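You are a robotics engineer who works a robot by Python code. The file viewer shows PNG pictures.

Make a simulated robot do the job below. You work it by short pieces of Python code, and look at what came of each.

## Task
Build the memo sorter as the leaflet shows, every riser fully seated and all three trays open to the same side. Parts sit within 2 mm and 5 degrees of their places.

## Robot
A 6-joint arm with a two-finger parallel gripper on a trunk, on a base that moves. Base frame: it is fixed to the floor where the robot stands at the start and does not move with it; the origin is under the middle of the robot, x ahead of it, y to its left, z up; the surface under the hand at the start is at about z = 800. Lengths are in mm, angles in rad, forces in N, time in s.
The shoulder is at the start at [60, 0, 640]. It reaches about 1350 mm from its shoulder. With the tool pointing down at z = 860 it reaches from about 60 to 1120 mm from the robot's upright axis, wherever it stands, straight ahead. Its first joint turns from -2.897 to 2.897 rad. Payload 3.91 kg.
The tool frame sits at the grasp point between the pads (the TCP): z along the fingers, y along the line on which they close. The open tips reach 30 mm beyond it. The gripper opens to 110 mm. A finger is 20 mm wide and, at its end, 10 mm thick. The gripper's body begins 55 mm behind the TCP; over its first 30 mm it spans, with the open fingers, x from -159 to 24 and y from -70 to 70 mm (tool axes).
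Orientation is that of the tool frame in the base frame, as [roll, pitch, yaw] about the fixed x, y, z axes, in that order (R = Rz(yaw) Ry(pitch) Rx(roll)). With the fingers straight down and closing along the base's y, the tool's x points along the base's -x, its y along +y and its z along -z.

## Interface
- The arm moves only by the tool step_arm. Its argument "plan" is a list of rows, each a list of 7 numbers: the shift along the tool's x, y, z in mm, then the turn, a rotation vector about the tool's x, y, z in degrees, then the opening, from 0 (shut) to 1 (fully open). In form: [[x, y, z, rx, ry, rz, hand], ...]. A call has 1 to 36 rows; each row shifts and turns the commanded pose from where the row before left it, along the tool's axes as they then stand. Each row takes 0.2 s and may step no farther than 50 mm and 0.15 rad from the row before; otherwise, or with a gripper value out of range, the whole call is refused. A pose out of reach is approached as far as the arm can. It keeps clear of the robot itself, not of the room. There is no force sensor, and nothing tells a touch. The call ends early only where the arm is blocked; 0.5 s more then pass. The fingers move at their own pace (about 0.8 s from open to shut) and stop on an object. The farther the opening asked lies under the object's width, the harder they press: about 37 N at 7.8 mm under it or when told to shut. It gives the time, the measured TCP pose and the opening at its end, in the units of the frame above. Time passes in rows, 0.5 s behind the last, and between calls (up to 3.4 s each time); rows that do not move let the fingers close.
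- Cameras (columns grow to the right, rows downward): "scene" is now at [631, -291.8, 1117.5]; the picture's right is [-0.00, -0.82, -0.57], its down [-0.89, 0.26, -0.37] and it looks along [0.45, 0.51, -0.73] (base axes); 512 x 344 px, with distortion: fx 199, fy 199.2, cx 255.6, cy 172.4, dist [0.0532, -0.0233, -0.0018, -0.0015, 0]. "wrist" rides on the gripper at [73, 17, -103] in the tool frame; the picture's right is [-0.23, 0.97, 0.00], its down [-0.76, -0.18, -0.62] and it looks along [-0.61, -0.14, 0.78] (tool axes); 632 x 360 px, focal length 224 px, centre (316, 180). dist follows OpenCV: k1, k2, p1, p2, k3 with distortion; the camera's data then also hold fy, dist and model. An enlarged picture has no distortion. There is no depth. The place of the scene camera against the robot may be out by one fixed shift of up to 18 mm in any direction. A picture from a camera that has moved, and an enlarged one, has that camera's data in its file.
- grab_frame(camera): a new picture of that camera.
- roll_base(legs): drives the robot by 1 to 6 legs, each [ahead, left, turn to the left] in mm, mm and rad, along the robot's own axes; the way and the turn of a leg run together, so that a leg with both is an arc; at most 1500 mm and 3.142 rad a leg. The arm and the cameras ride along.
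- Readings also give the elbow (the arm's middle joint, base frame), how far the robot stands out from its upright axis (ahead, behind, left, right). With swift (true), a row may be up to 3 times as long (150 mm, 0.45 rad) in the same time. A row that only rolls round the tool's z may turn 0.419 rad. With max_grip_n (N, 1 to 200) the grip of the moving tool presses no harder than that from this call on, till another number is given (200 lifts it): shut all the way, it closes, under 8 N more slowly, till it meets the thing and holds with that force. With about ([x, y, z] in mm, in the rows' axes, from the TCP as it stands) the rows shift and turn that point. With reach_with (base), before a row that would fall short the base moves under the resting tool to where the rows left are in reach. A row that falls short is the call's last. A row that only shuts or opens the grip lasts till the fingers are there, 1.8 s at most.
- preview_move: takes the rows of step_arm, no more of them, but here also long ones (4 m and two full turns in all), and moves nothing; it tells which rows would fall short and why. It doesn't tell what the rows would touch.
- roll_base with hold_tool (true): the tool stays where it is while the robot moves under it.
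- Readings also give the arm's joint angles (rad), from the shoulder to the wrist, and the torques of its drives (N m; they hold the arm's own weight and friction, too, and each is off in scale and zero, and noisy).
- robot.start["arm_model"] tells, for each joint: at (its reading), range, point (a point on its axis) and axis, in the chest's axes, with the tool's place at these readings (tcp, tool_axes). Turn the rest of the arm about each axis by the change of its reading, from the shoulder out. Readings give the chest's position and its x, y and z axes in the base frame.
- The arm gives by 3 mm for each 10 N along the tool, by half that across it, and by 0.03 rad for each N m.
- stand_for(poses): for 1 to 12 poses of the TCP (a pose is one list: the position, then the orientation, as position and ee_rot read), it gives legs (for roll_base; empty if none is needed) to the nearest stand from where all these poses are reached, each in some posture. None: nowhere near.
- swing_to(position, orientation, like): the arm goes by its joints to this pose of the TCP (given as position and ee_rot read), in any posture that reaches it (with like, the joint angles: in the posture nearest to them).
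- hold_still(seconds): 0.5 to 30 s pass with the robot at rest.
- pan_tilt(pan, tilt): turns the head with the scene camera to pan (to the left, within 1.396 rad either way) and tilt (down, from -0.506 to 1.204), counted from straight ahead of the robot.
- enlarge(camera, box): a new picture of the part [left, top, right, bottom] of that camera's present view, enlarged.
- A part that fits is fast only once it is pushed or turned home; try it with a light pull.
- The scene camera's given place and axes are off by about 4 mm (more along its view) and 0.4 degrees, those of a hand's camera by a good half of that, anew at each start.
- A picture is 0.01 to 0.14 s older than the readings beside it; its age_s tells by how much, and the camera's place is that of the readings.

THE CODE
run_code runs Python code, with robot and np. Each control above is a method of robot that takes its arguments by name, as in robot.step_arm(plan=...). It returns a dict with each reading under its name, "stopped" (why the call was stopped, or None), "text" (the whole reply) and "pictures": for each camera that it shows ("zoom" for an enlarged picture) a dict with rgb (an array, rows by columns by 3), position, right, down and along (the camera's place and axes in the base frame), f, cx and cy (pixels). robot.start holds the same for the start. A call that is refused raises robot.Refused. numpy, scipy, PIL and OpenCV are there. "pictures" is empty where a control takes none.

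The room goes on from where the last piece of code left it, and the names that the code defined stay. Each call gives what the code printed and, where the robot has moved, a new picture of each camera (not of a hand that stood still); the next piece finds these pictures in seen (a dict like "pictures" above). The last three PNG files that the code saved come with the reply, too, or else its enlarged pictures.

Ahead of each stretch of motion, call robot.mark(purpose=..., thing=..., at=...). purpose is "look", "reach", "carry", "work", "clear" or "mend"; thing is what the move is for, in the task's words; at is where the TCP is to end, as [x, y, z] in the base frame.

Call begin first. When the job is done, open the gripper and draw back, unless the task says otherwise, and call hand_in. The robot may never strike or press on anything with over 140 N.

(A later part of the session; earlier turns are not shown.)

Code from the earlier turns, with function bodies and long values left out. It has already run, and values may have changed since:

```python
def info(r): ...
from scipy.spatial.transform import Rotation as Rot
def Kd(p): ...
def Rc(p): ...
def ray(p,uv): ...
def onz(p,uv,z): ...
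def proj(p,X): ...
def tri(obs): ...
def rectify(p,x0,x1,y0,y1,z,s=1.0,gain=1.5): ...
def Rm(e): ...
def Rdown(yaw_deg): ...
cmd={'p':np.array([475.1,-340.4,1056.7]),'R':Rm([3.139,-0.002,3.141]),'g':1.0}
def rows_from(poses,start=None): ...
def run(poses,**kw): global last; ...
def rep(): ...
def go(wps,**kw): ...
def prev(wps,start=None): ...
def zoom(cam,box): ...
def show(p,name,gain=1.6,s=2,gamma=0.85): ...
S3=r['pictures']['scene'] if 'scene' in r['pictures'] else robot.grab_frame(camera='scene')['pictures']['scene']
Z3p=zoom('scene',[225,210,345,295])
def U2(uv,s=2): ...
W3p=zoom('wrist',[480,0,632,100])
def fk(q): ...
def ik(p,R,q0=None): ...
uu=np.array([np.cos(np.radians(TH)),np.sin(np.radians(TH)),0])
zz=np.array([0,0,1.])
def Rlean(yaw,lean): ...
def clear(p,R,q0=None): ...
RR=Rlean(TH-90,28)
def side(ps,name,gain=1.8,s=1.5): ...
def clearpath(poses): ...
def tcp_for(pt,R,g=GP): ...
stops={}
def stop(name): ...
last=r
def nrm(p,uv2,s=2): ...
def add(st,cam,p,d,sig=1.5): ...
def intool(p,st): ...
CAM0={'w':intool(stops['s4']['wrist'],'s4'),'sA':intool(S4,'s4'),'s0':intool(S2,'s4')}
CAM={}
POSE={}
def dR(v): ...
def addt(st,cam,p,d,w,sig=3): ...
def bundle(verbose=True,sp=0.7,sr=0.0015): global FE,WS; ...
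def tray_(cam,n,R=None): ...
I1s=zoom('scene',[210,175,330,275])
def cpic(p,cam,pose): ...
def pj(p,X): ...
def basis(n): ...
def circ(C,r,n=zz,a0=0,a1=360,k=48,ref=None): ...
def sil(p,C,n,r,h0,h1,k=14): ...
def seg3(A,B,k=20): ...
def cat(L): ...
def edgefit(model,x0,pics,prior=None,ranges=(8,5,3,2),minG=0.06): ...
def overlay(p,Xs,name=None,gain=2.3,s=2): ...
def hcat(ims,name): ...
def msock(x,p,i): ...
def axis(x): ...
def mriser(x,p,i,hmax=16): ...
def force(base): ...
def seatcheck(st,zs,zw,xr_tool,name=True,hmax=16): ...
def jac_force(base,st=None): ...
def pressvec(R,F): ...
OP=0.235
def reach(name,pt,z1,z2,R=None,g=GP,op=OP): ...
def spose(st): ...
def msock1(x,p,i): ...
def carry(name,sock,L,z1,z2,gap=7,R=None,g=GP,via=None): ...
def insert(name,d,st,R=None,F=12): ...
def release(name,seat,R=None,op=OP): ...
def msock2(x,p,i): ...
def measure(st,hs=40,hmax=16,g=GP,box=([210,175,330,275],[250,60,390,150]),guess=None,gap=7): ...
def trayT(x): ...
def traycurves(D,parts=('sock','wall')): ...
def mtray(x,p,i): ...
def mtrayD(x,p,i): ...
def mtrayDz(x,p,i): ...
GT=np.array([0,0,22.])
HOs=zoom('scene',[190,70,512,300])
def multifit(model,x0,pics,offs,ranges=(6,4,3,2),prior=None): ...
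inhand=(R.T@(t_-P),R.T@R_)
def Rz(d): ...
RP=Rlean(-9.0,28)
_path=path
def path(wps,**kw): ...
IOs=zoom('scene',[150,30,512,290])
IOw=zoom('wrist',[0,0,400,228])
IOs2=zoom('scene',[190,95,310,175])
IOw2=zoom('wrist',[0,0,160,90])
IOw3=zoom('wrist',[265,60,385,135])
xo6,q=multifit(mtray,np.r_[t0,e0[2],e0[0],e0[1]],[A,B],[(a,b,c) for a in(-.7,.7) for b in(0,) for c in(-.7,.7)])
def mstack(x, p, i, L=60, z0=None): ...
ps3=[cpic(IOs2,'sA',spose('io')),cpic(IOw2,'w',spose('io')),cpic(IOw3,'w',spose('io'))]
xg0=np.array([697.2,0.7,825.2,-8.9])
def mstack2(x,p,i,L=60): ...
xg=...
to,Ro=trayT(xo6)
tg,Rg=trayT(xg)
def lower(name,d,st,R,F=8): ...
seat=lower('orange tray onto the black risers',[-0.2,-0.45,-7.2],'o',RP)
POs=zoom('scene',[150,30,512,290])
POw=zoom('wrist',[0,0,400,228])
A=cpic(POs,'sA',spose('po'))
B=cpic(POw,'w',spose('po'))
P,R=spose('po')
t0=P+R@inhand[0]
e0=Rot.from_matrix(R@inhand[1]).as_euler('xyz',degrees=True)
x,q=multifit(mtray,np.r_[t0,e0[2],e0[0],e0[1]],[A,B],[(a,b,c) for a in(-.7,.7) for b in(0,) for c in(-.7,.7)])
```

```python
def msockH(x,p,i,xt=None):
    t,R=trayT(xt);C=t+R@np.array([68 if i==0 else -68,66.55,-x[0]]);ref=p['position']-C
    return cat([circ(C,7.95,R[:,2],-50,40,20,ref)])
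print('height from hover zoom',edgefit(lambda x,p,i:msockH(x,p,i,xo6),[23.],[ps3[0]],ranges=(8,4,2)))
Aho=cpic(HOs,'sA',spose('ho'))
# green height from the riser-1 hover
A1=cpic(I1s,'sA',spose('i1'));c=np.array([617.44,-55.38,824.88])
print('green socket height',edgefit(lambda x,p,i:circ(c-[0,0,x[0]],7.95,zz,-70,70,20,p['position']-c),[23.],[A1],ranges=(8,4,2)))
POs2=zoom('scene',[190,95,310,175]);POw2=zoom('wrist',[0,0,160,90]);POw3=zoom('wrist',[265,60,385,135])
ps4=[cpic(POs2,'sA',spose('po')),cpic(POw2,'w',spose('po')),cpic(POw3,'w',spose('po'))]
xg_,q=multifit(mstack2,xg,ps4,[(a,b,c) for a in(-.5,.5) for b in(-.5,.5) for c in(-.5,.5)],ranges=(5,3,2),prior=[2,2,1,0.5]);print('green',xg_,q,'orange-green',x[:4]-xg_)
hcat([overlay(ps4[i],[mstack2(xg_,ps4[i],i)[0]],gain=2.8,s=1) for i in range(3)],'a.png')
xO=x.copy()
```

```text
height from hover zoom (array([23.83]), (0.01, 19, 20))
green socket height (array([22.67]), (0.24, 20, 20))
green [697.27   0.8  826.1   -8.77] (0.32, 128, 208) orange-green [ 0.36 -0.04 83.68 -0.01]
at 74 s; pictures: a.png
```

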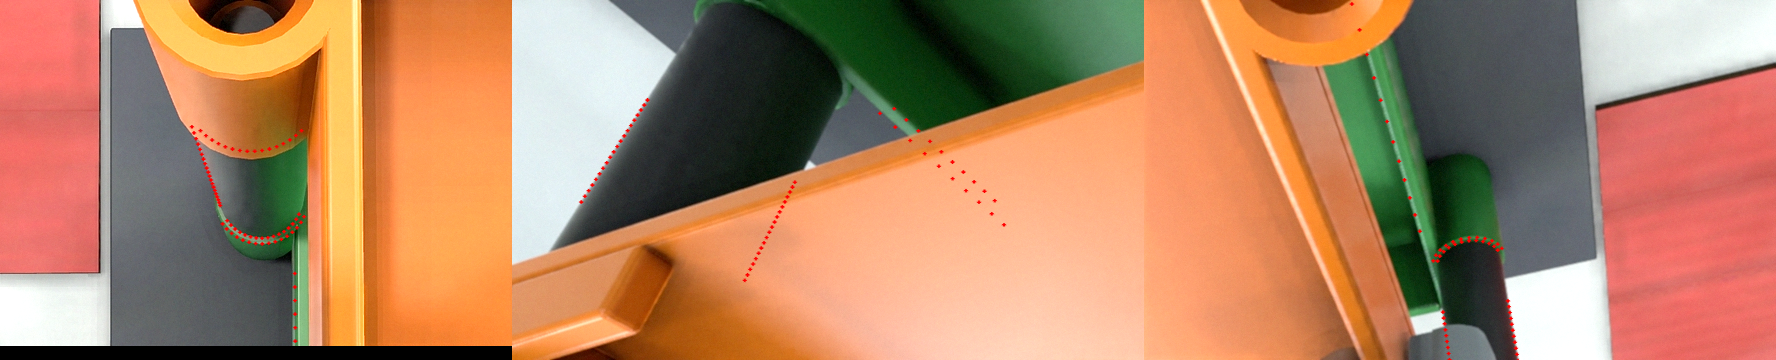

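```python
robot.mark(purpose='clear',thing='orange tray',at=(seat+[0,0,2]).tolist())
run([(seat+[0,0,-0.5],RP,0),(seat+[0,0,1.5],RP,0),(seat+[0,0,1.5],RP,0.2)]);stop('ro')
ROs=zoom('scene',[150,30,512,290]);ROw=zoom('wrist',[0,0,400,228])
A=cpic(ROs,'sA',spose('ro'));B=cpic(ROw,'w',spose('ro'))
xO,q=multifit(mtray,xO,[A,B],[(a,b,c) for a in(-.7,.7) for b in(-.5,.5) for c in(-.7,.7)]);print('orange released',xO,q)
GQ=np.array([0,0,16.]);OFF=np.array([-2.2,0.0,2.6])
p0=cmd['p'].copy();t=tcp_for([885.8,-162.9,840],RR,GQ)-OFF
wps=[([p0[0],p0[1],985],RP,0.2,30),([800,-70,985],Rlean(-62,28),OP),([t[0],t[1],940],RR,OP),(t+[0,0,45],RR,OP,28),(t,RR,OP,18)]
ps=path(wps,blend=20);print(len(ps),clearpath(ps))
robot.mark(purpose='reach',thing='pale riser 1',at=t.tolist())
run(ps+[(t,RR,OP),(t,RR,0.0)]);stop('g5');
```

```text
t 74.7 pos [698.8  60.6 924.8] err [-2.6   0.57  3.4 ] roterr(deg) [-0.31  0.15  0.19] grip 22.0
 q [-0.14, -0.059, 0.0, 1.946, -0.199, 0.792, 0.398] tq [-0.78, -22.61, 0.04, -21.73, -0.42, -0.73, 0.02] elbow [70.9, 0.5, 1238.2]
orange released [697.72   0.69 909.71  -8.79   0.14   0.29] (0.57, 294, 672)
19 {'forearm': np.float64(207.0), 'hand': np.float64(193.0), 'rail': np.float64(138.0), 'head': np.float64(117.0)}
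t 79.5 pos [ 886.2 -156.6  855.1] err [-2.92 -1.13  3.57] roterr(deg) [-0.2  -0.05 -0.23] grip 12.8
 q [0.072, 0.452, 0.0, 1.408, -0.504, 1.349, 1.785] tq [-0.72, -48.64, 0.67, -21.31, -0.71, 0.22, 0.01] elbow [359.4, -22.0, 1151.6]
at 80 s; pictures: scene, wrist, 192_zoom.png, 193_zoom.png
```

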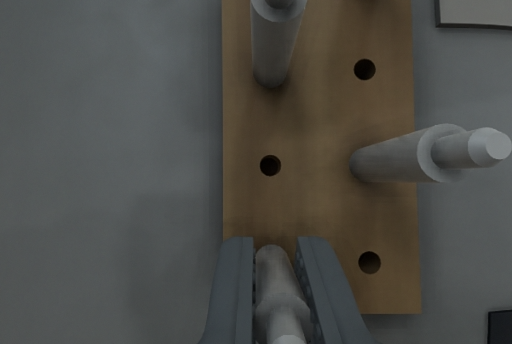

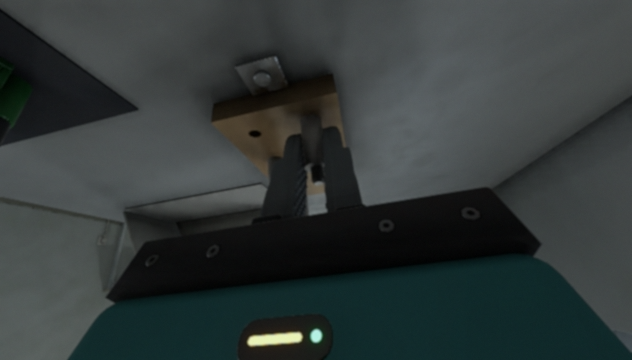

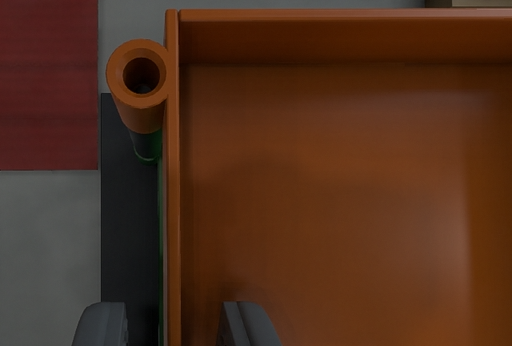

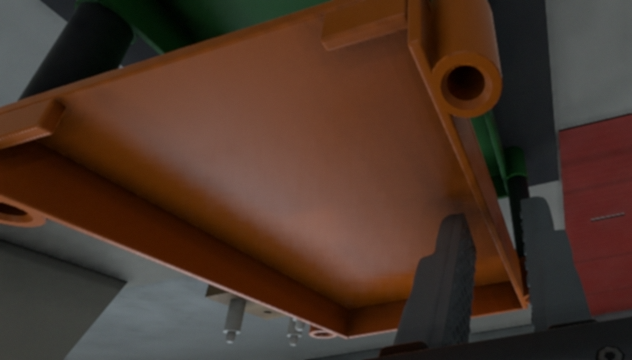

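```python
def sockets(x):
    t,R=trayT(x[:4]);return {k:t+R@np.array([sa*68,sb*66.55,0]) for k,(sa,sb) in dict(FR=(-1,-1),BR=(1,-1),FL=(-1,1),BL=(1,1)).items()}
SO=sockets(np.r_[697.6,0.7,909.5,-8.79]);print(SO)
OFF=np.array([-3.0,0.5,2.4])
carry('pale riser 1',SO['FR'],35.5,935,988,g=GQ,via=[[820,-130,988]])
stop('i5');d,sk=measure('i5',hs=25.5,hmax=6,g=GQ,box=([210,185,330,285],[250,65,390,155]))
```

```text
{'FR': array([620.23, -54.68, 909.5 ]), 'BR': array([754.63, -75.46, 909.5 ]), 'FL': array([640.57,  76.86, 909.5 ]), 'BL': array([774.97,  56.08, 909.5 ])}
12 {'forearm': np.float64(208.0), 'hand': np.float64(154.0), 'rail': np.float64(136.0), 'head': np.float64(80.0)}
t 82.5 pos [621.6 -46.7 967. ] err [-2.75  1.05  3.27] roterr(deg) [-0.2  -0.05 -0.23] grip 12.8
 q [-0.086, -0.024, 0.0, 1.833, -0.48, 1.468, 1.894] tq [-0.36, -22.98, -0.43, -21.19, -0.81, 0.17, 0.05] elbow [90.8, 3.4, 1235.7]
riser [620.45 -54.07 927.15  -0.     0.  ] [-0.18  0.01] (0.3, 86, 110) vs expected [-0.01  0.1  -0.24]
socket [619.45 -54.65 909.71] (0.29, 213, 272) next best [(array([620.14, -52.79, 911.53]), (0.42, 185, 272))] 
socket - tip [-1.03 -0.58 -7.44]
at 82 s; pictures: scene, wrist, a.png
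```

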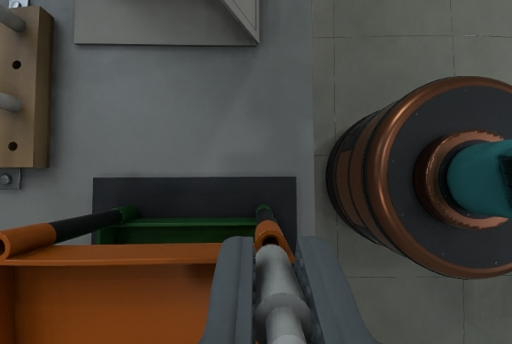

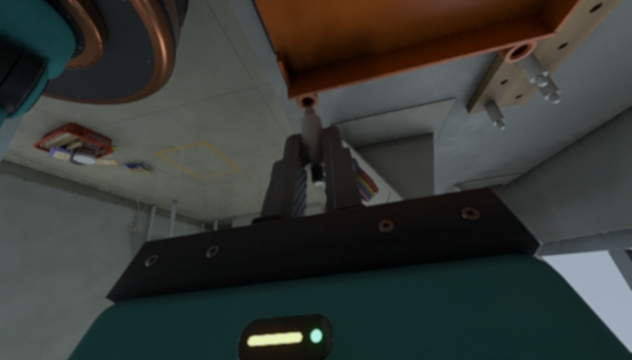

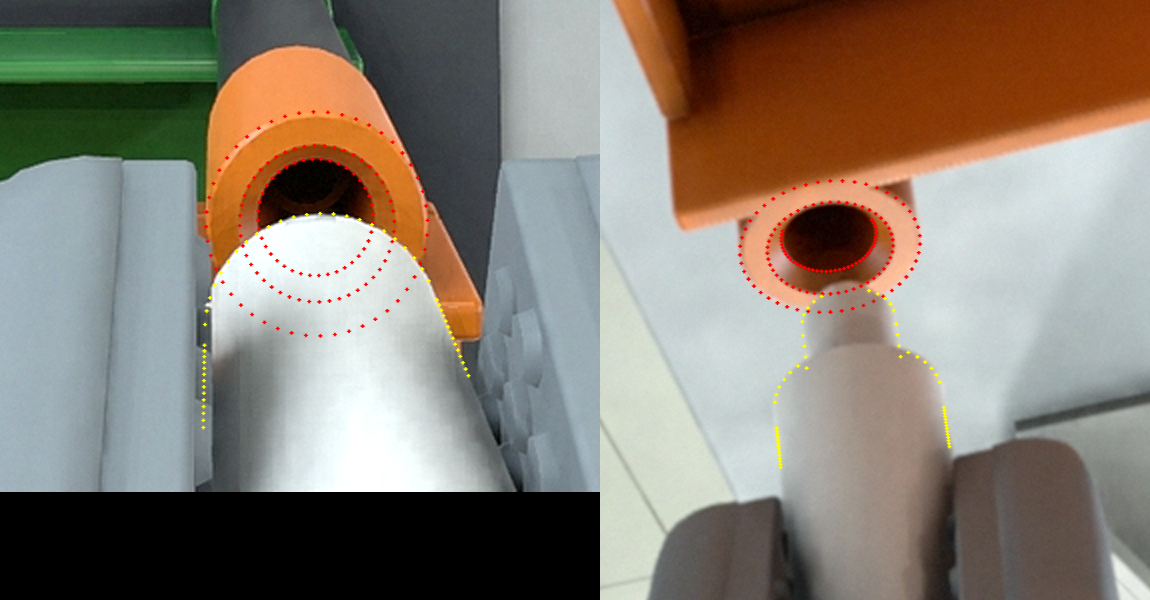

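```python
seat=insert('pale riser 1 into the orange tray',d,'5',F=9)
```

```text
t 84.2 pos [620.7 -48.5 949.1] err [-2.53  0.38  7.29] roterr(deg) [-0.38 -0.12 -0.34] grip 12.8
 q [-0.084, -0.019, 0.0, 1.862, -0.483, 1.438, 1.909] tq [0.03, -17.1, -0.32, -15.51, 0.02, -0.16, -0.09] elbow [94.1, 2.5, 1232.1]
force [ 0.04  0.87 10.79] moved [ -0.9  -1.8 -17.9] to seat [ -1.03  -0.58 -17.44]
at 84 s; pictures: scene, wrist, a.png
```

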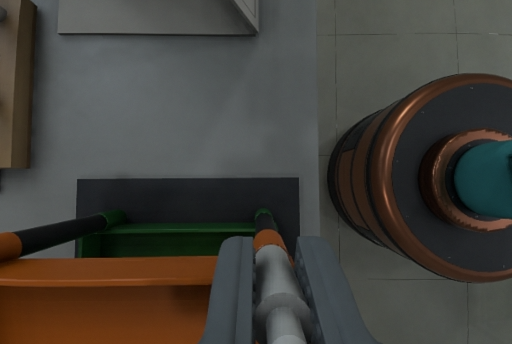

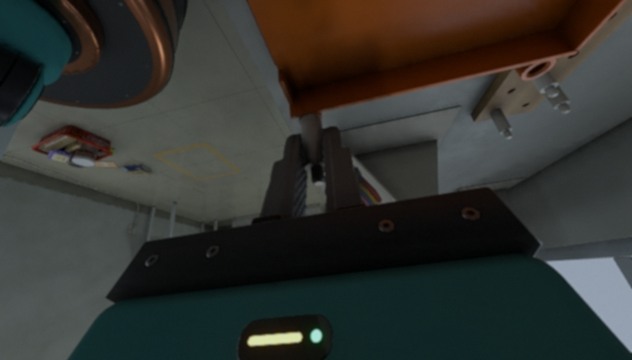

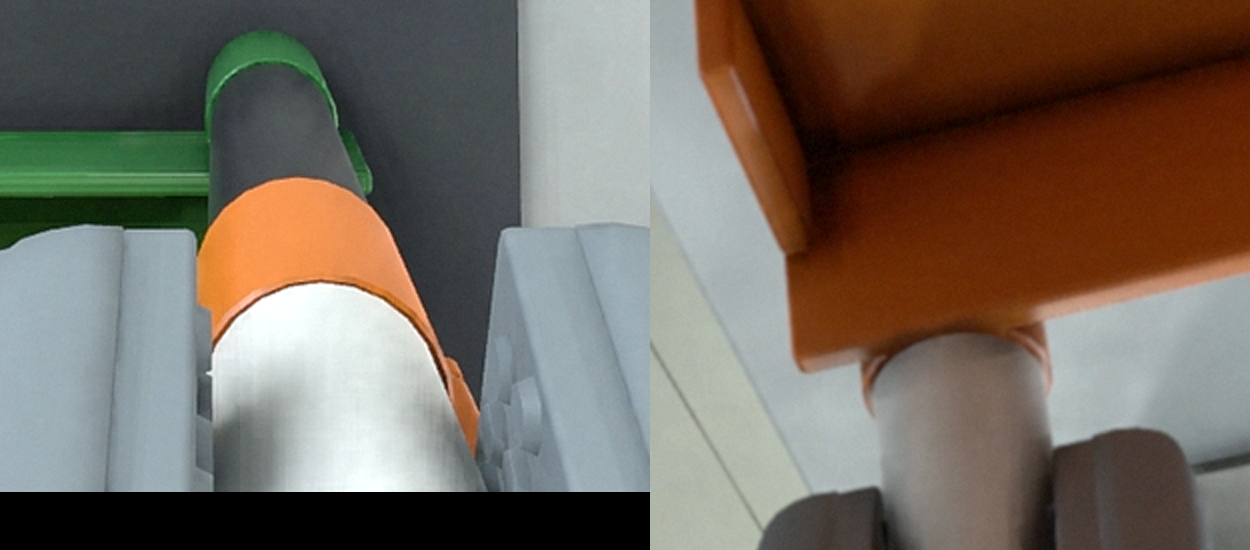

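```python
release('pale riser 1',seat)
OFF=np.array([-2.5,-0.3,2.9])
ps=reach('pale riser 2',[840.1,-196.1,840],1020,955,g=GQ)
c=clearpath(ps)
if min(c.values())>30: run(ps);stop('g6')
```

```text
t 84.9 pos [620.1 -49.2 947.9] err [-3.2  -0.75  2.61] roterr(deg) [-0.37 -0.02 -0.28] grip 25.6
 q [-0.084, -0.021, 0.0, 1.864, -0.483, 1.436, 1.909] tq [-0.36, -23.89, 0.6, -20.81, -0.72, 0.3, -0.04] elbow [94.1, 2.5, 1232.1]
14 {'forearm': np.float64(174.0), 'hand': np.float64(126.0), 'rail': np.float64(93.0), 'head': np.float64(48.0)}
t 88.7 pos [ 841.4 -189.5  854.3] err [-2.32 -1.13  3.07] roterr(deg) [-0.18  0.06  0.17] grip 12.4
 q [0.117, 0.38, 0.0, 1.522, -0.515, 1.29, 1.759] tq [-0.64, -46.14, -0.51, -20.85, -0.91, 0.11, -0.04] elbow [319.2, -28.8, 1171.5]
at 89 s; pictures: scene, wrist
```

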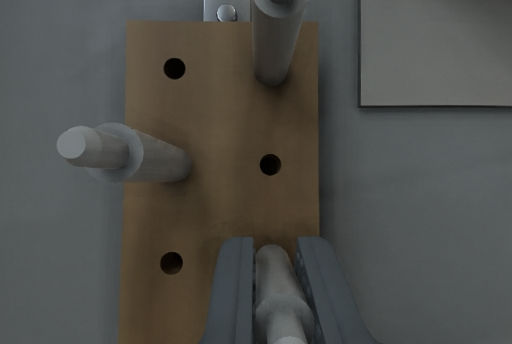

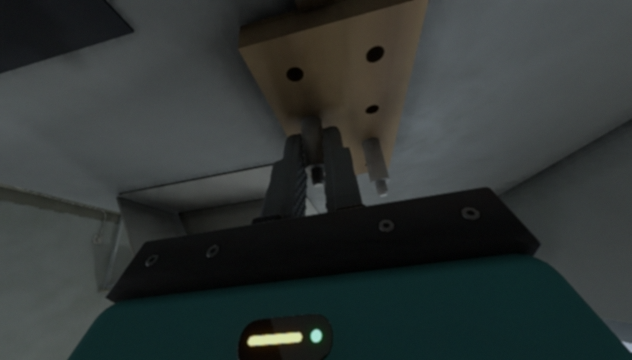

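```python
OFF=np.array([-2.7,0.5,2.9])
carry('pale riser 2',SO['BR']+[-0.5,-0.3,0],35.3,950,988,g=GQ,via=[[815,-150,988]])
stop('i6');d,sk=measure('i6',hs=25.3,hmax=6,g=GQ,box=([210,185,330,285],[250,65,390,155]))
```

```text
9 {'forearm': np.float64(175.0), 'hand': np.float64(140.0), 'rail': np.float64(95.0), 'head': np.float64(59.0)}
t 91.0 pos [755.  -67.4 967.3] err [-2.95  1.43  4.27] roterr(deg) [-0.3   0.07  0.29] grip 12.4
 q [-0.04, 0.192, 0.0, 1.576, -0.487, 1.48, 1.829] tq [-0.63, -36.65, -0.14, -21.08, -0.75, 0.16, 0.06] elbow [217.8, 7.9, 1213.4]
riser [753.71 -75.28 928.3   -0.01   0.04] [-0.52  2.41] (0.51, 79, 110) vs expected [-0.18 -0.37  0.38]
socket [754.25 -75.27 910.16] (0.27, 205, 272) next best [(array([753.75, -76.99, 908.56]), (0.26, 183, 272))] 
socket - tip [ 0.45  0.43 -8.14]
at 91 s; pictures: scene, wrist, a.png
```

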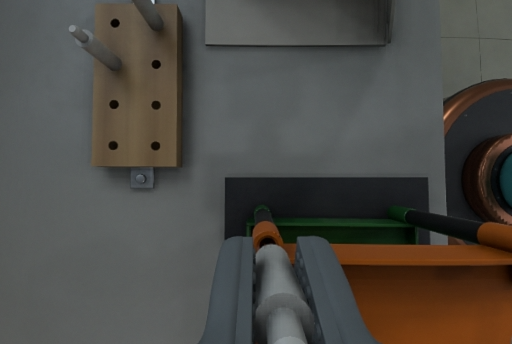

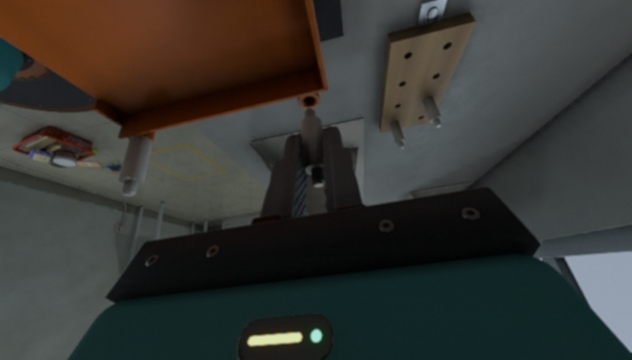

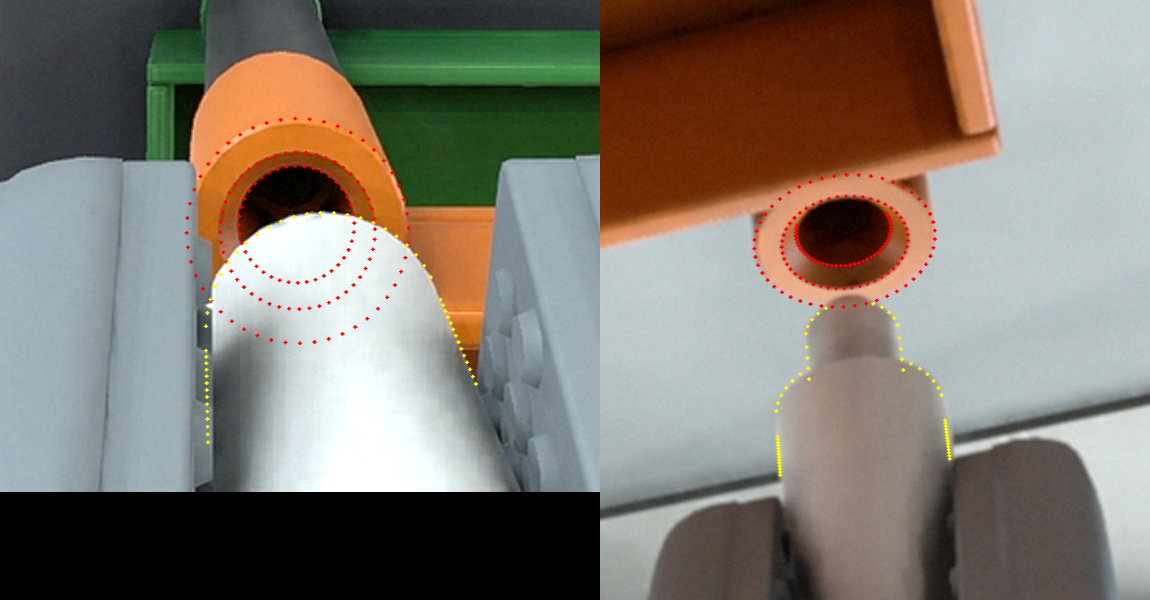

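```python
seat=insert('pale riser 2 into the orange tray',[0.4,0.15,d[2]],'6',F=9)
```

```text
t 92.7 pos [755.5 -68.2 948.7] err [-2.77  1.04  8.29] roterr(deg) [-0.22 -0.2   0.2 ] grip 12.4
 q [-0.038, 0.197, 0.0, 1.604, -0.489, 1.449, 1.845] tq [0.01, -30.23, 0.71, -16.57, -0.17, 0.0, 0.12] elbow [219.6, 4.0, 1215.7]
force [-0.08  1.17  8.88] moved [  0.5  -0.8 -18.6] to seat [  0.4    0.15 -18.14]
at 93 s; pictures: scene, wrist, a.png
```

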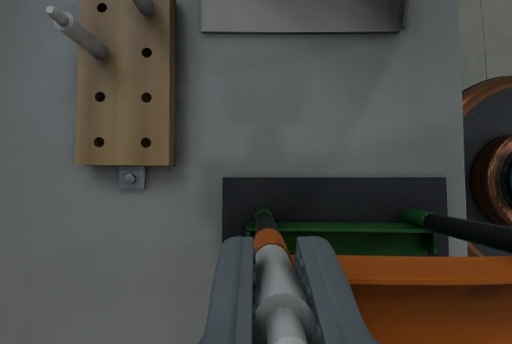

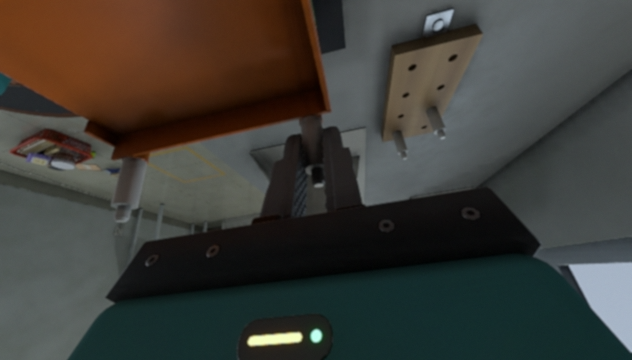

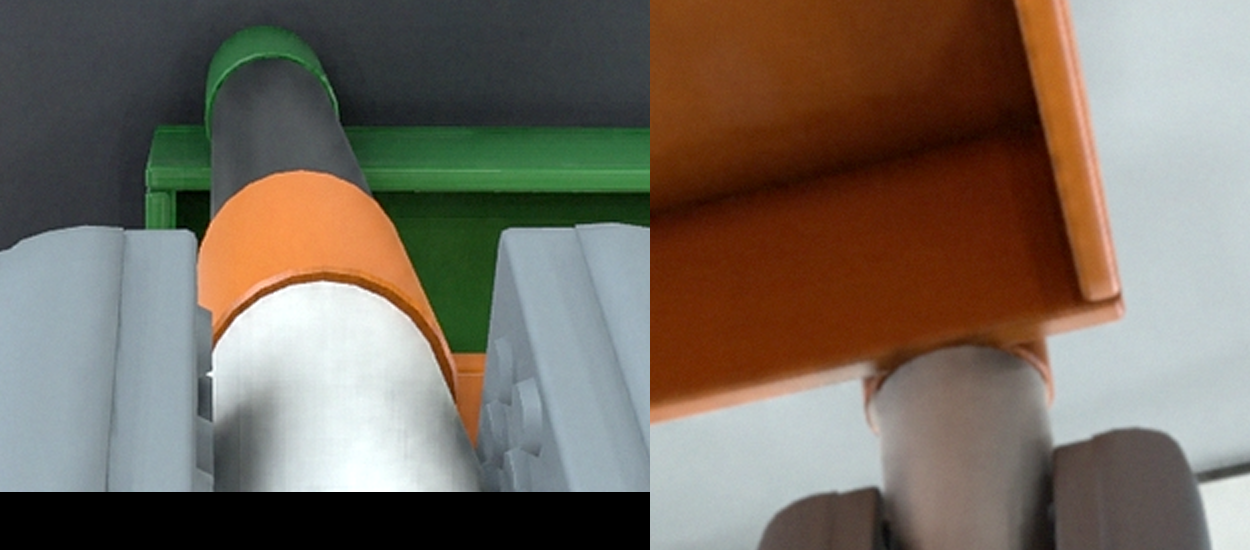

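```python
release('pale riser 2',seat)
OFF=np.array([-2.4,-0.6,3.0])
ps=reach('pale riser 3',[873.6,-242.0,840],1022,940,g=GQ)
c=clearpath(ps)
for p in ps[:8]: print(p[0])
if min(c.values())>30: run(ps);stop('g7')
```

```text
t 93.5 pos [754.6 -67.4 947.3] err [-3.74  1.41  3.41] roterr(deg) [-0.43 -0.02 -0.28] grip 25.6
 q [-0.04, 0.199, 0.0, 1.604, -0.489, 1.452, 1.854] tq [-0.9, -36.06, -0.26, -21.72, -0.87, 0.22, -0.01] elbow [223.4, 8.0, 1211.6]
13 {'forearm': np.float64(139.0), 'hand': np.float64(143.0), 'rail': np.float64(85.0), 'head': np.float64(61.0)}
[758.34 -68.81 961.92]
[758.34 -68.81 991.46]
[ 763.87  -76.5  1016.47]
[ 785.46 -106.51 1003.28]
[ 808.24 -138.19  987.55]
[ 830.75 -169.49  972.01]
[ 853.26 -200.79  956.47]
[ 872.68 -227.8   940.38]
t 97.0 pos [ 873.9 -234.8  856.3] err [-3.22 -0.83  5.17] roterr(deg) [-0.31  0.02  0.21] grip 12.8
 q [0.166, 0.447, 0.0, 1.417, -0.513, 1.3, 1.7] tq [-0.76, -49.32, 0.16, -20.84, -0.96, 0.01, 0.06] elbow [353.6, -48.7, 1151.8]
at 97 s; pictures: scene, wrist
```

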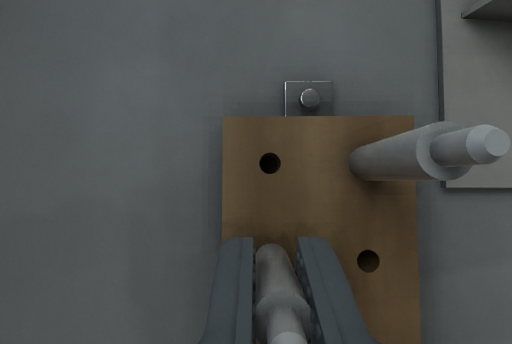

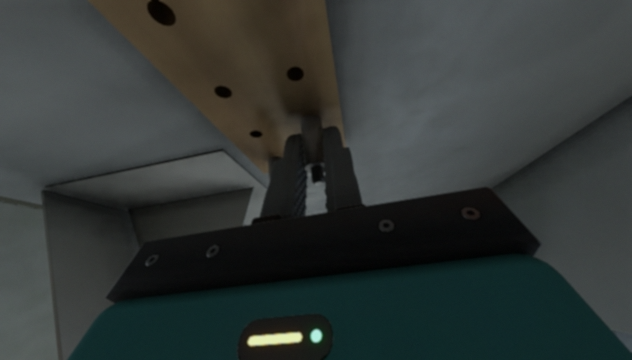

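```python
OFF=np.array([-3.2,0.7,3.3])
carry('pale riser 3',SO['FL']+[-0.5,-0.2,0.5],36,915,998,g=GQ,via=[[805,-135,1022],[715,-20,1024]])
stop('i7');d,sk=measure('i7',hs=26,hmax=6,g=GQ,box=([210,185,330,285],[250,65,390,155]))
```

```text
15 {'forearm': np.float64(140.0), 'hand': np.float64(135.0), 'rail': np.float64(86.0), 'head': np.float64(57.0)}
t 100.5 pos [640.5  85.5 966.5] err [-3.89  2.11  2.67] roterr(deg) [-0.31  0.02  0.21] grip 12.8
 q [-0.295, 0.049, 0.0, 1.754, -0.445, 1.564, 2.068] tq [-0.93, -27.43, 0.1, -20.46, -0.82, 0.26, 0.05] elbow [133.4, 23.0, 1231.2]
riser [639.3   77.62 926.56   0.    -0.  ] [ 0.03 -0.06] (0.27, 80, 110) vs expected [-0.1  -0.37  0.15]
socket [639.48  77.57 909.96] (0.26, 222, 272) next best [(array([639.74,  78.43, 910.78]), (0.36, 201, 272))] 
socket - tip [ 0.18 -0.06 -6.6 ]
at 101 s; pictures: scene, wrist, a.png
```

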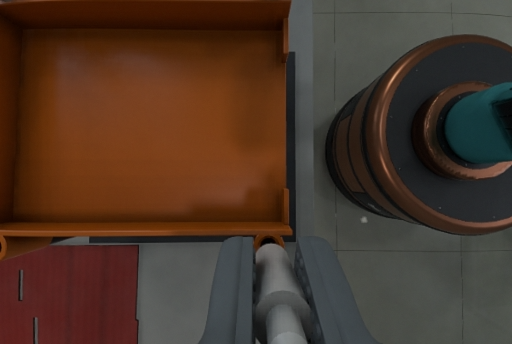

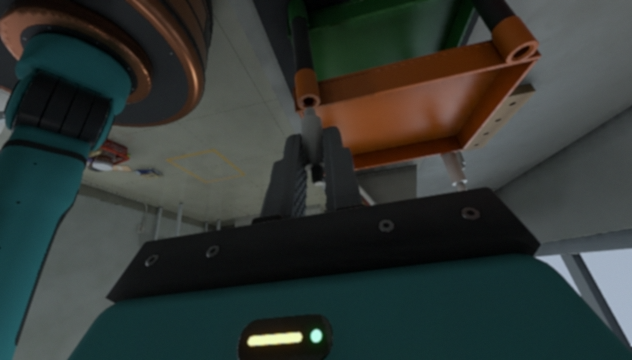

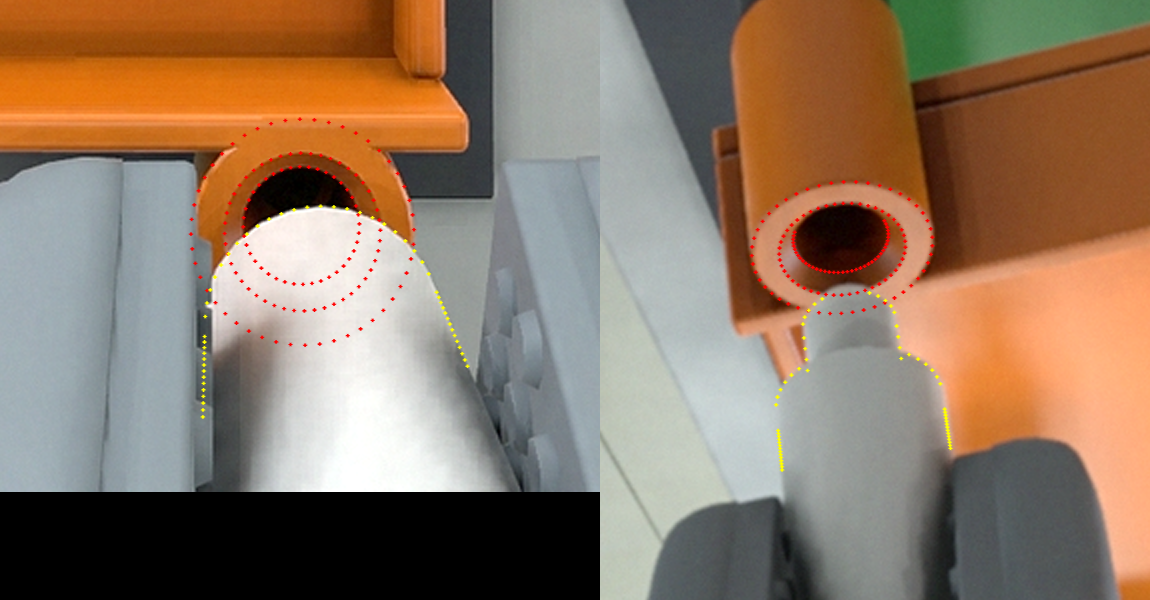

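```python
I7w=zoom('wrist',[270,0,570,171])
seat=insert('pale riser 3 into the orange tray',[0.0,0.0,d[2]],'7',F=9)
```

```text
t 102.3 pos [640.5  84.1 949.5] err [-3.81  1.27  6.75] roterr(deg) [-0.5  -0.11  0.23] grip 12.8
 q [-0.295, 0.054, 0.0, 1.78, -0.447, 1.534, 2.082] tq [-0.96, -19.93, 0.33, -15.8, 0.09, -0.17, 0.03] elbow [135.6, 20.5, 1230.6]
force [-0.31  0.16 10.85] moved [  0.   -1.4 -17. ] to seat [  0.    0.  -16.6]
at 102 s; pictures: scene, wrist, a.png
```

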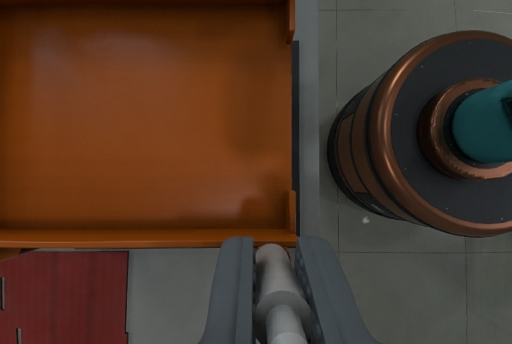

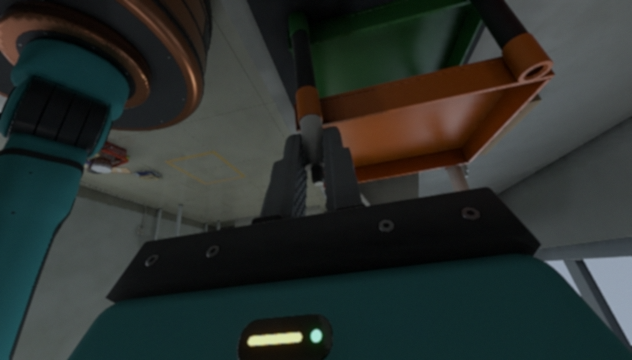

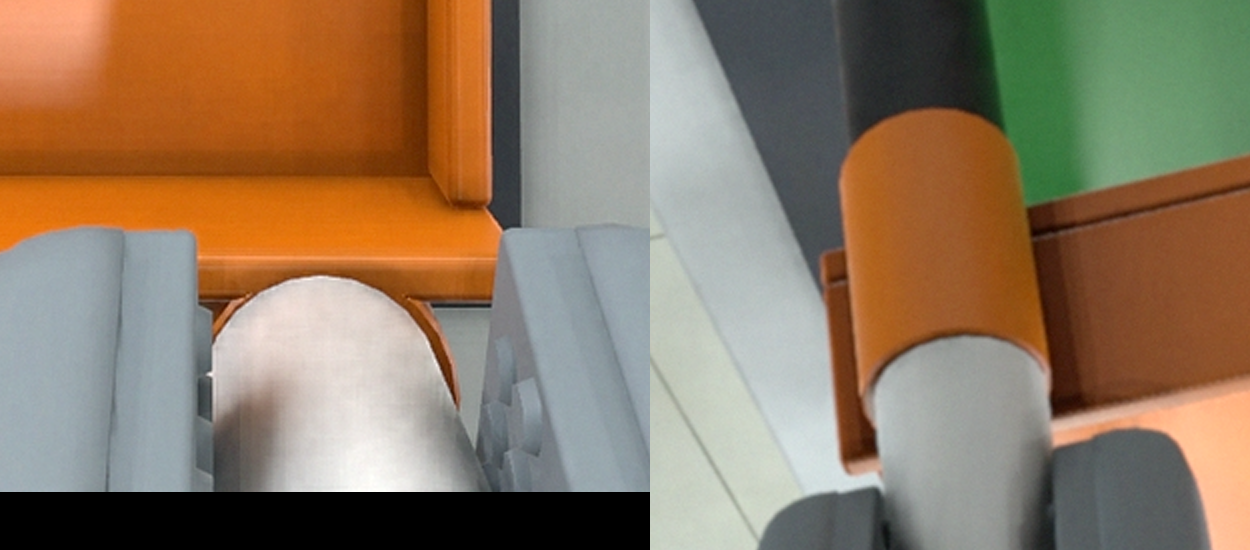

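```python
release('pale riser 3',seat)
OFF=np.array([-2.8,-0.7,3.6])
p0=cmd['p'].copy();t=tcp_for([827.7,-275.8,840],RR,GQ)-OFF
wps=[([p0[0],p0[1],1020],RR,OP,32),([790,-85,1012],RR,OP),([842,-190,950],RR,OP),(t+[0,0,62],RR,OP,35),(t,RR,OP,18)]
ps=path(wps,blend=20);c=clearpath(ps);print(len(ps),c)
robot.mark(purpose='reach',thing='pale riser 4',at=t.tolist())
if min(c.values())>30: run(ps+[(t,RR,OP),(t,RR,0.0)]);stop('g8');
```

```text
t 103.0 pos [641.7  84.3 948.8] err [-2.67  1.04  2.57] roterr(deg) [-0.53  0.05  0.21] grip 26.0
 q [-0.295, 0.054, 0.0, 1.78, -0.447, 1.534, 2.082] tq [-0.85, -28.04, 0.41, -21.42, -0.73, 0.47, -0.02] elbow [135.6, 20.5, 1230.6]
17 {'forearm': np.float64(103.0), 'hand': np.float64(113.0), 'rail': np.float64(47.0), 'head': np.float64(54.0)}
t 107.4 pos [ 828.8 -268.4  855.6] err [-2.82 -0.73  5.07] roterr(deg) [-0.31  0.02  0.21] grip 12.8
 q [0.218, 0.382, 0.0, 1.517, -0.524, 1.246, 1.672] tq [-0.9, -45.66, 0.43, -21.61, -0.81, 0.17, 0.06] elbow [318.5, -54.6, 1174.8]
at 107 s; pictures: scene, wrist
```

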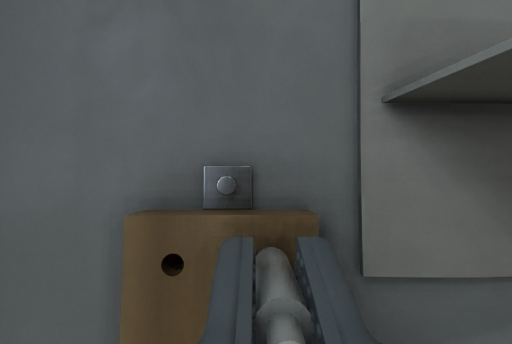

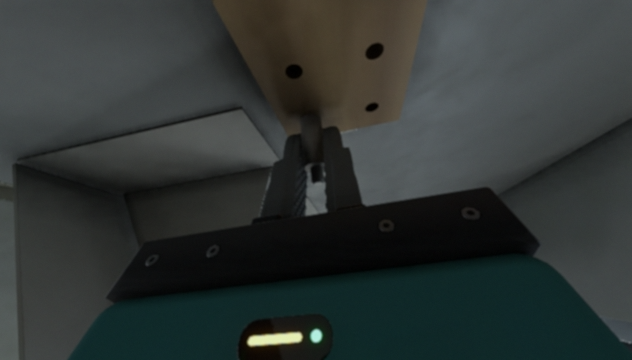

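```python
OFF=np.array([-3.0,0.8,3.0])
carry('pale riser 4',SO['BL']+[-0.6,0,0.3],36,900,994,g=GQ,via=[[842,-190,955],[822,-70,1000]])
stop('i8');d,sk=measure('i8',hs=26,hmax=6,g=GQ,box=([210,185,330,285],[250,65,390,155]))
```

```text
13 {'forearm': np.float64(103.0), 'hand': np.float64(118.0), 'rail': np.float64(54.0), 'head': np.float64(54.0)}
t 110.7 pos [775.1  63.  967.2] err [-3.39  0.3   3.27] roterr(deg) [-0.29  0.12  0.15] grip 12.7
 q [-0.215, 0.257, 0.0, 1.491, -0.461, 1.58, 1.974] tq [-0.77, -39.33, 0.53, -21.29, -0.75, 0.15, 0.04] elbow [251.0, 43.6, 1200.4]
riser [774.01  56.44 927.83   0.     0.  ] [0.1  0.04] (0.24, 95, 110) vs expected [0.04 0.94 0.72]
socket [774.29  55.65 910.11] (0.3, 223, 272) next best [(array([773.61,  53.4 , 907.93]), (0.3, 187, 272))] 
socket - tip [ 0.3  -0.78 -7.72]
at 111 s; pictures: scene, wrist, a.png
```

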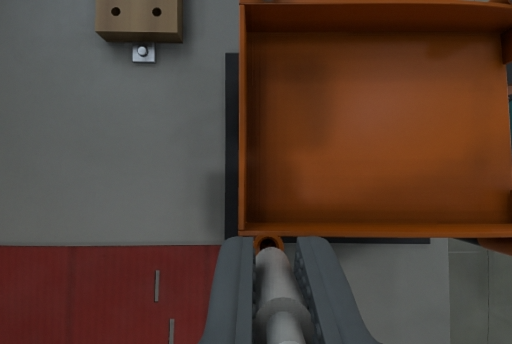

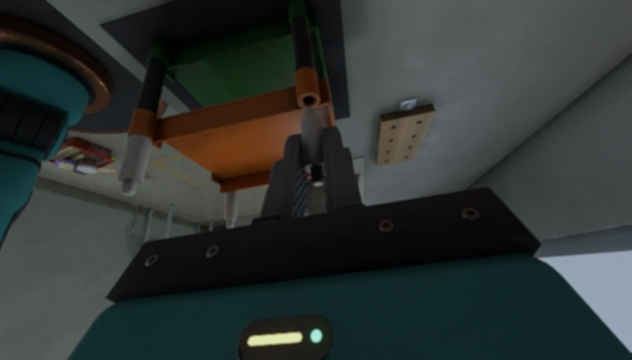

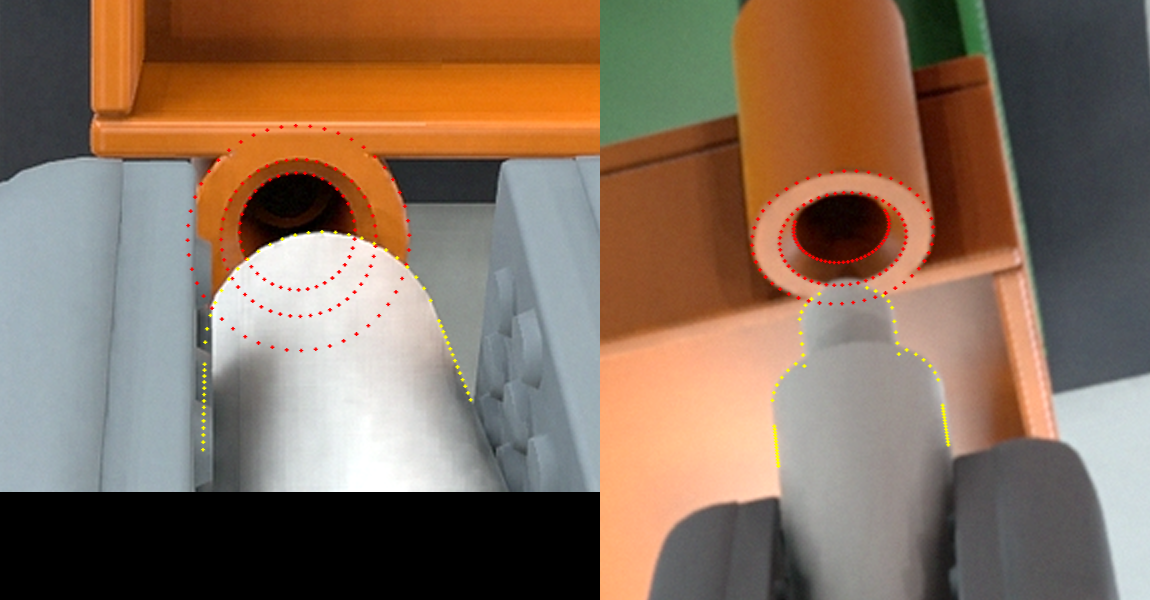

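```python
I8w=zoom('wrist',[80,0,400,230]);I8s=zoom('scene',[220,0,512,260])
seat=insert('pale riser 4 into the orange tray',[0.1,-0.7,d[2]],'8',F=9)
CAM0['s3']=intool(S3,'s4')
# head pose used for the purple tray: same mounting error as the calibrated one
dRm=CAM0['sA'][1].T@CAM['sA'][1];dp=CAM0['sA'][1].T@(CAM['sA'][0]-CAM0['sA'][0])
CAM['s3']=(CAM0['s3'][0]+CAM0['s3'][1]@dp,CAM0['s3'][1]@dRm);del CAM0['s3']
Ap=cpic(Z3p,'s3',POSE['s4']);Bp=cpic(W3p,'w',POSE['s4'])
c=[onz(Ap,U2(u),825) for u in((327,110),(610,132),(311,493),(607,592))];print(np.array(c))
cc=np.mean(c,0);dv=(c[0]+c[1]-c[2]-c[3]);yaw=np.degrees(np.arctan2(dv[1],dv[0]));print(cc,yaw)
xp,q=multifit(mtray,np.r_[cc,yaw+180],[Ap,Bp],[(a,b,c_) for a in(-2,0,2) for b in(-2,0,2) for c_ in(0,)]);print(xp,q)
hcat([overlay(Ap,[mtray(xp,0,0)[0]],s=1.5,gain=1.6),overlay(Bp,[mtray(xp,0,0)[0]],s=1.5,gain=1.6)],'b.png')
```

```text
t 112.4 pos [774.7  62.3 948.4] err [-3.81  0.85  6.67] roterr(deg) [-0.48 -0.01  0.12] grip 12.7
 q [-0.215, 0.26, 0.0, 1.52, -0.464, 1.548, 1.99] tq [-0.99, -33.74, -0.9, -15.41, 0.08, 0.0, 0.15] elbow [252.3, 41.9, 1197.9]
force [1.19 0.29 9.37] moved [ -0.4  -0.7 -18.8] to seat [  0.1   -0.7  -17.72]
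[[855.36 537.47 825.  ]
 [843.36 403.59 825.  ]
 [720.07 549.35 825.  ]
 [708.19 415.86 825.  ]]
[781.74 476.57 825.  ] -5.101256640256347
[781.57 476.36 825.9  174.75] (0.28, 410, 672)
at 112 s; pictures: scene, wrist, a.png, b.png
```

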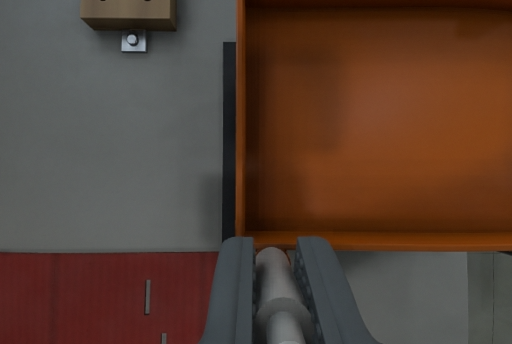

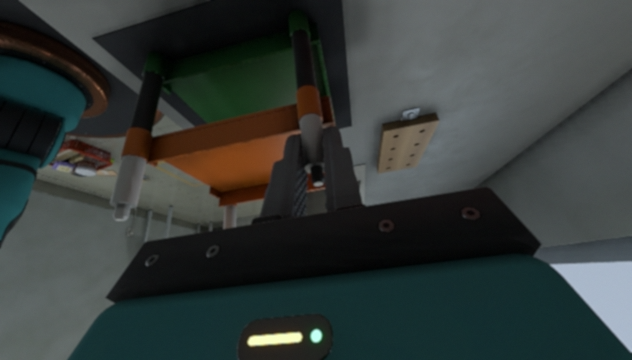

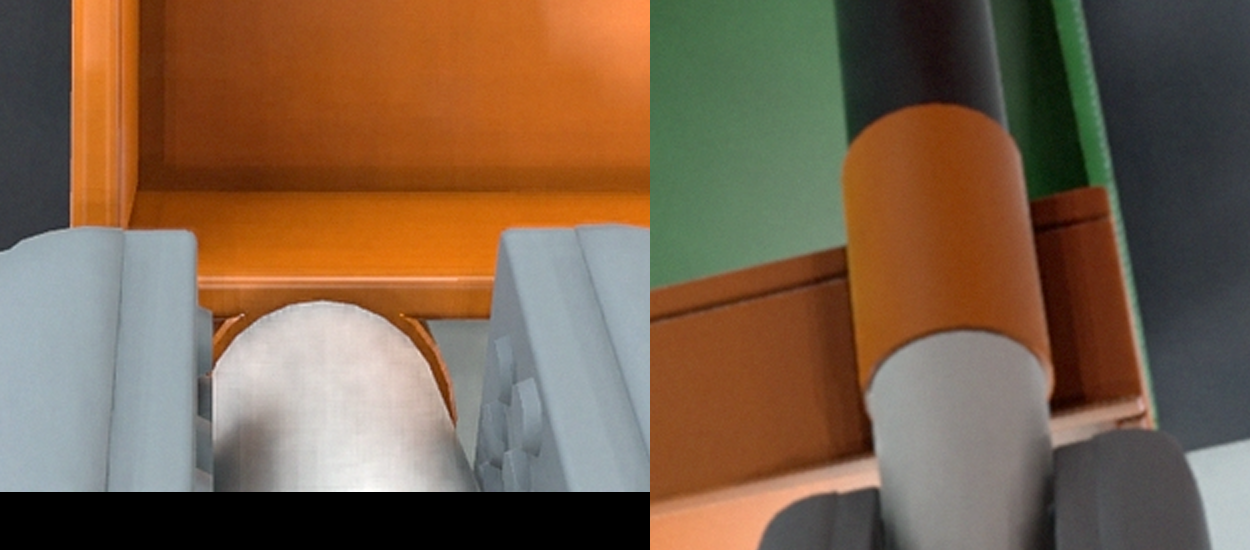

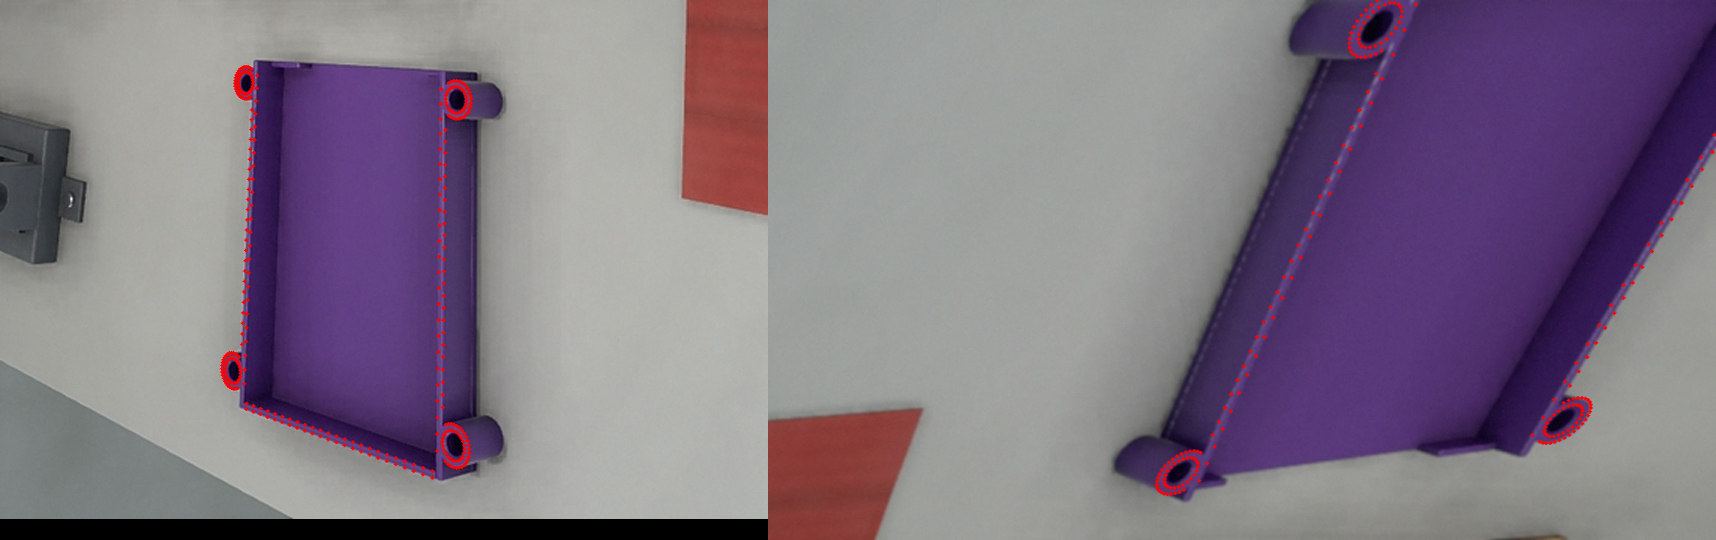

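```python
release('pale riser 4',seat);stop('r8')
R8s=zoom('scene',[200,0,512,344]);R8w=zoom('wrist',[70,0,420,230]);R8m=zoom('scene',[110,0,290,120])
yp=xp[3];up=np.array([np.cos(np.radians(yp)),np.sin(np.radians(yp)),0]);vp=np.array([-up[1],up[0],0])
RU=Rlean(yp+90-360,28);gp=np.r_[xp[:2],0]+81.45*up
tU=tcp_for(gp,RU,GT);tU[2]=825.5+14.8
RV=Rlean(81.2,28);tV=tcp_for(np.array([697.3,0.5,0])+81.45*uu,RV,GT);tV[2]=985
q1,e=ik(tU,RU);print(tU,np.round(q1,2),e);print(tV,clear(tV,RV,[0,0.2,0,1.5,0.5,1.5,-1.6]),clear(tV+[0,0,50],RV,[0,0.2,0,1.5,0.5,1.5,-1.6]))
A3=cpic(S3,'s3',POSE['s4']);print('dispenser base near end',onz(A3,(236,241),803),onz(A3,(233,231),803),onz(A3,(231,252),803),'spindle knob',onz(A3,(290,201),840))
def wrap(x): return x
A=cpic(R8s,'sA',spose('r8'));B=cpic(R8w,'w',spose('r8'))
xO8,q=multifit(mtray,[697.2,0.5,909.7,-8.8],[A,B],[(a,b,c) for a in(-1,0,1) for b in(-1,0,1) for c in(0,)]);print('orange r8',xO8,q)
A_=cpic(I8s,'sA',spose('i8'));B_=cpic(I8w,'w',spose('i8'))
x_,q=multifit(mtray,[697.2,0.5,909.7,-8.8],[A_,B_],[(a,b,c) for a in(-1,0,1) for b in(-1,0,1) for c in(0,)]);print('orange i8',x_,q)
hcat([overlay(A,[mtray(xO8,0,0)[0]],s=1.5),overlay(B,[mtray(xO8,0,0)[0]],s=1.5)],'a.png');show(R8m,'b.png',gain=2.2)
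```

```text
t 113.2 pos [775.7  62.  947.6] err [-2.88  0.12  2.39] roterr(deg) [-0.53  0.05  0.26] grip 25.9
 q [-0.215, 0.26, 0.0, 1.524, -0.464, 1.548, 1.99] tq [-1.37, -39.71, 0.07, -21.31, -0.7, 0.18, 0.05] elbow [249.4, 42.1, 1199.7]
[701.41 494.1  840.3 ] [-0.74  0.53  0.    1.32 -0.32  1.66  2.43] 2.3496959811738372e-07
[776.25 -21.89 985.  ] (array([ 0.17,  0.21, -0.  ,  1.54,  0.49,  1.43, -1.66]), np.float64(0.0), 'forearm', 175, 'hand', 173, 'rail', 182) (array([ 0.17,  0.2 , -0.  ,  1.45,  0.49,  1.51, -1.62]), np.float64(0.0), 'forearm', 209, 'hand', 196, 'rail', 189)
dispenser base near end [797.64 706.95 803.  ] [833.63 728.31 803.  ] [757.85 737.51 803.  ] spindle knob [908.46 408.74 840.  ]
orange r8 [698.25   0.18 908.31  -8.71] (0.57, 244, 672)
orange i8 [696.87   0.5  909.13  -8.88] (0.53, 289, 672)
at 113 s; pictures: scene, wrist, a.png, b.png
```

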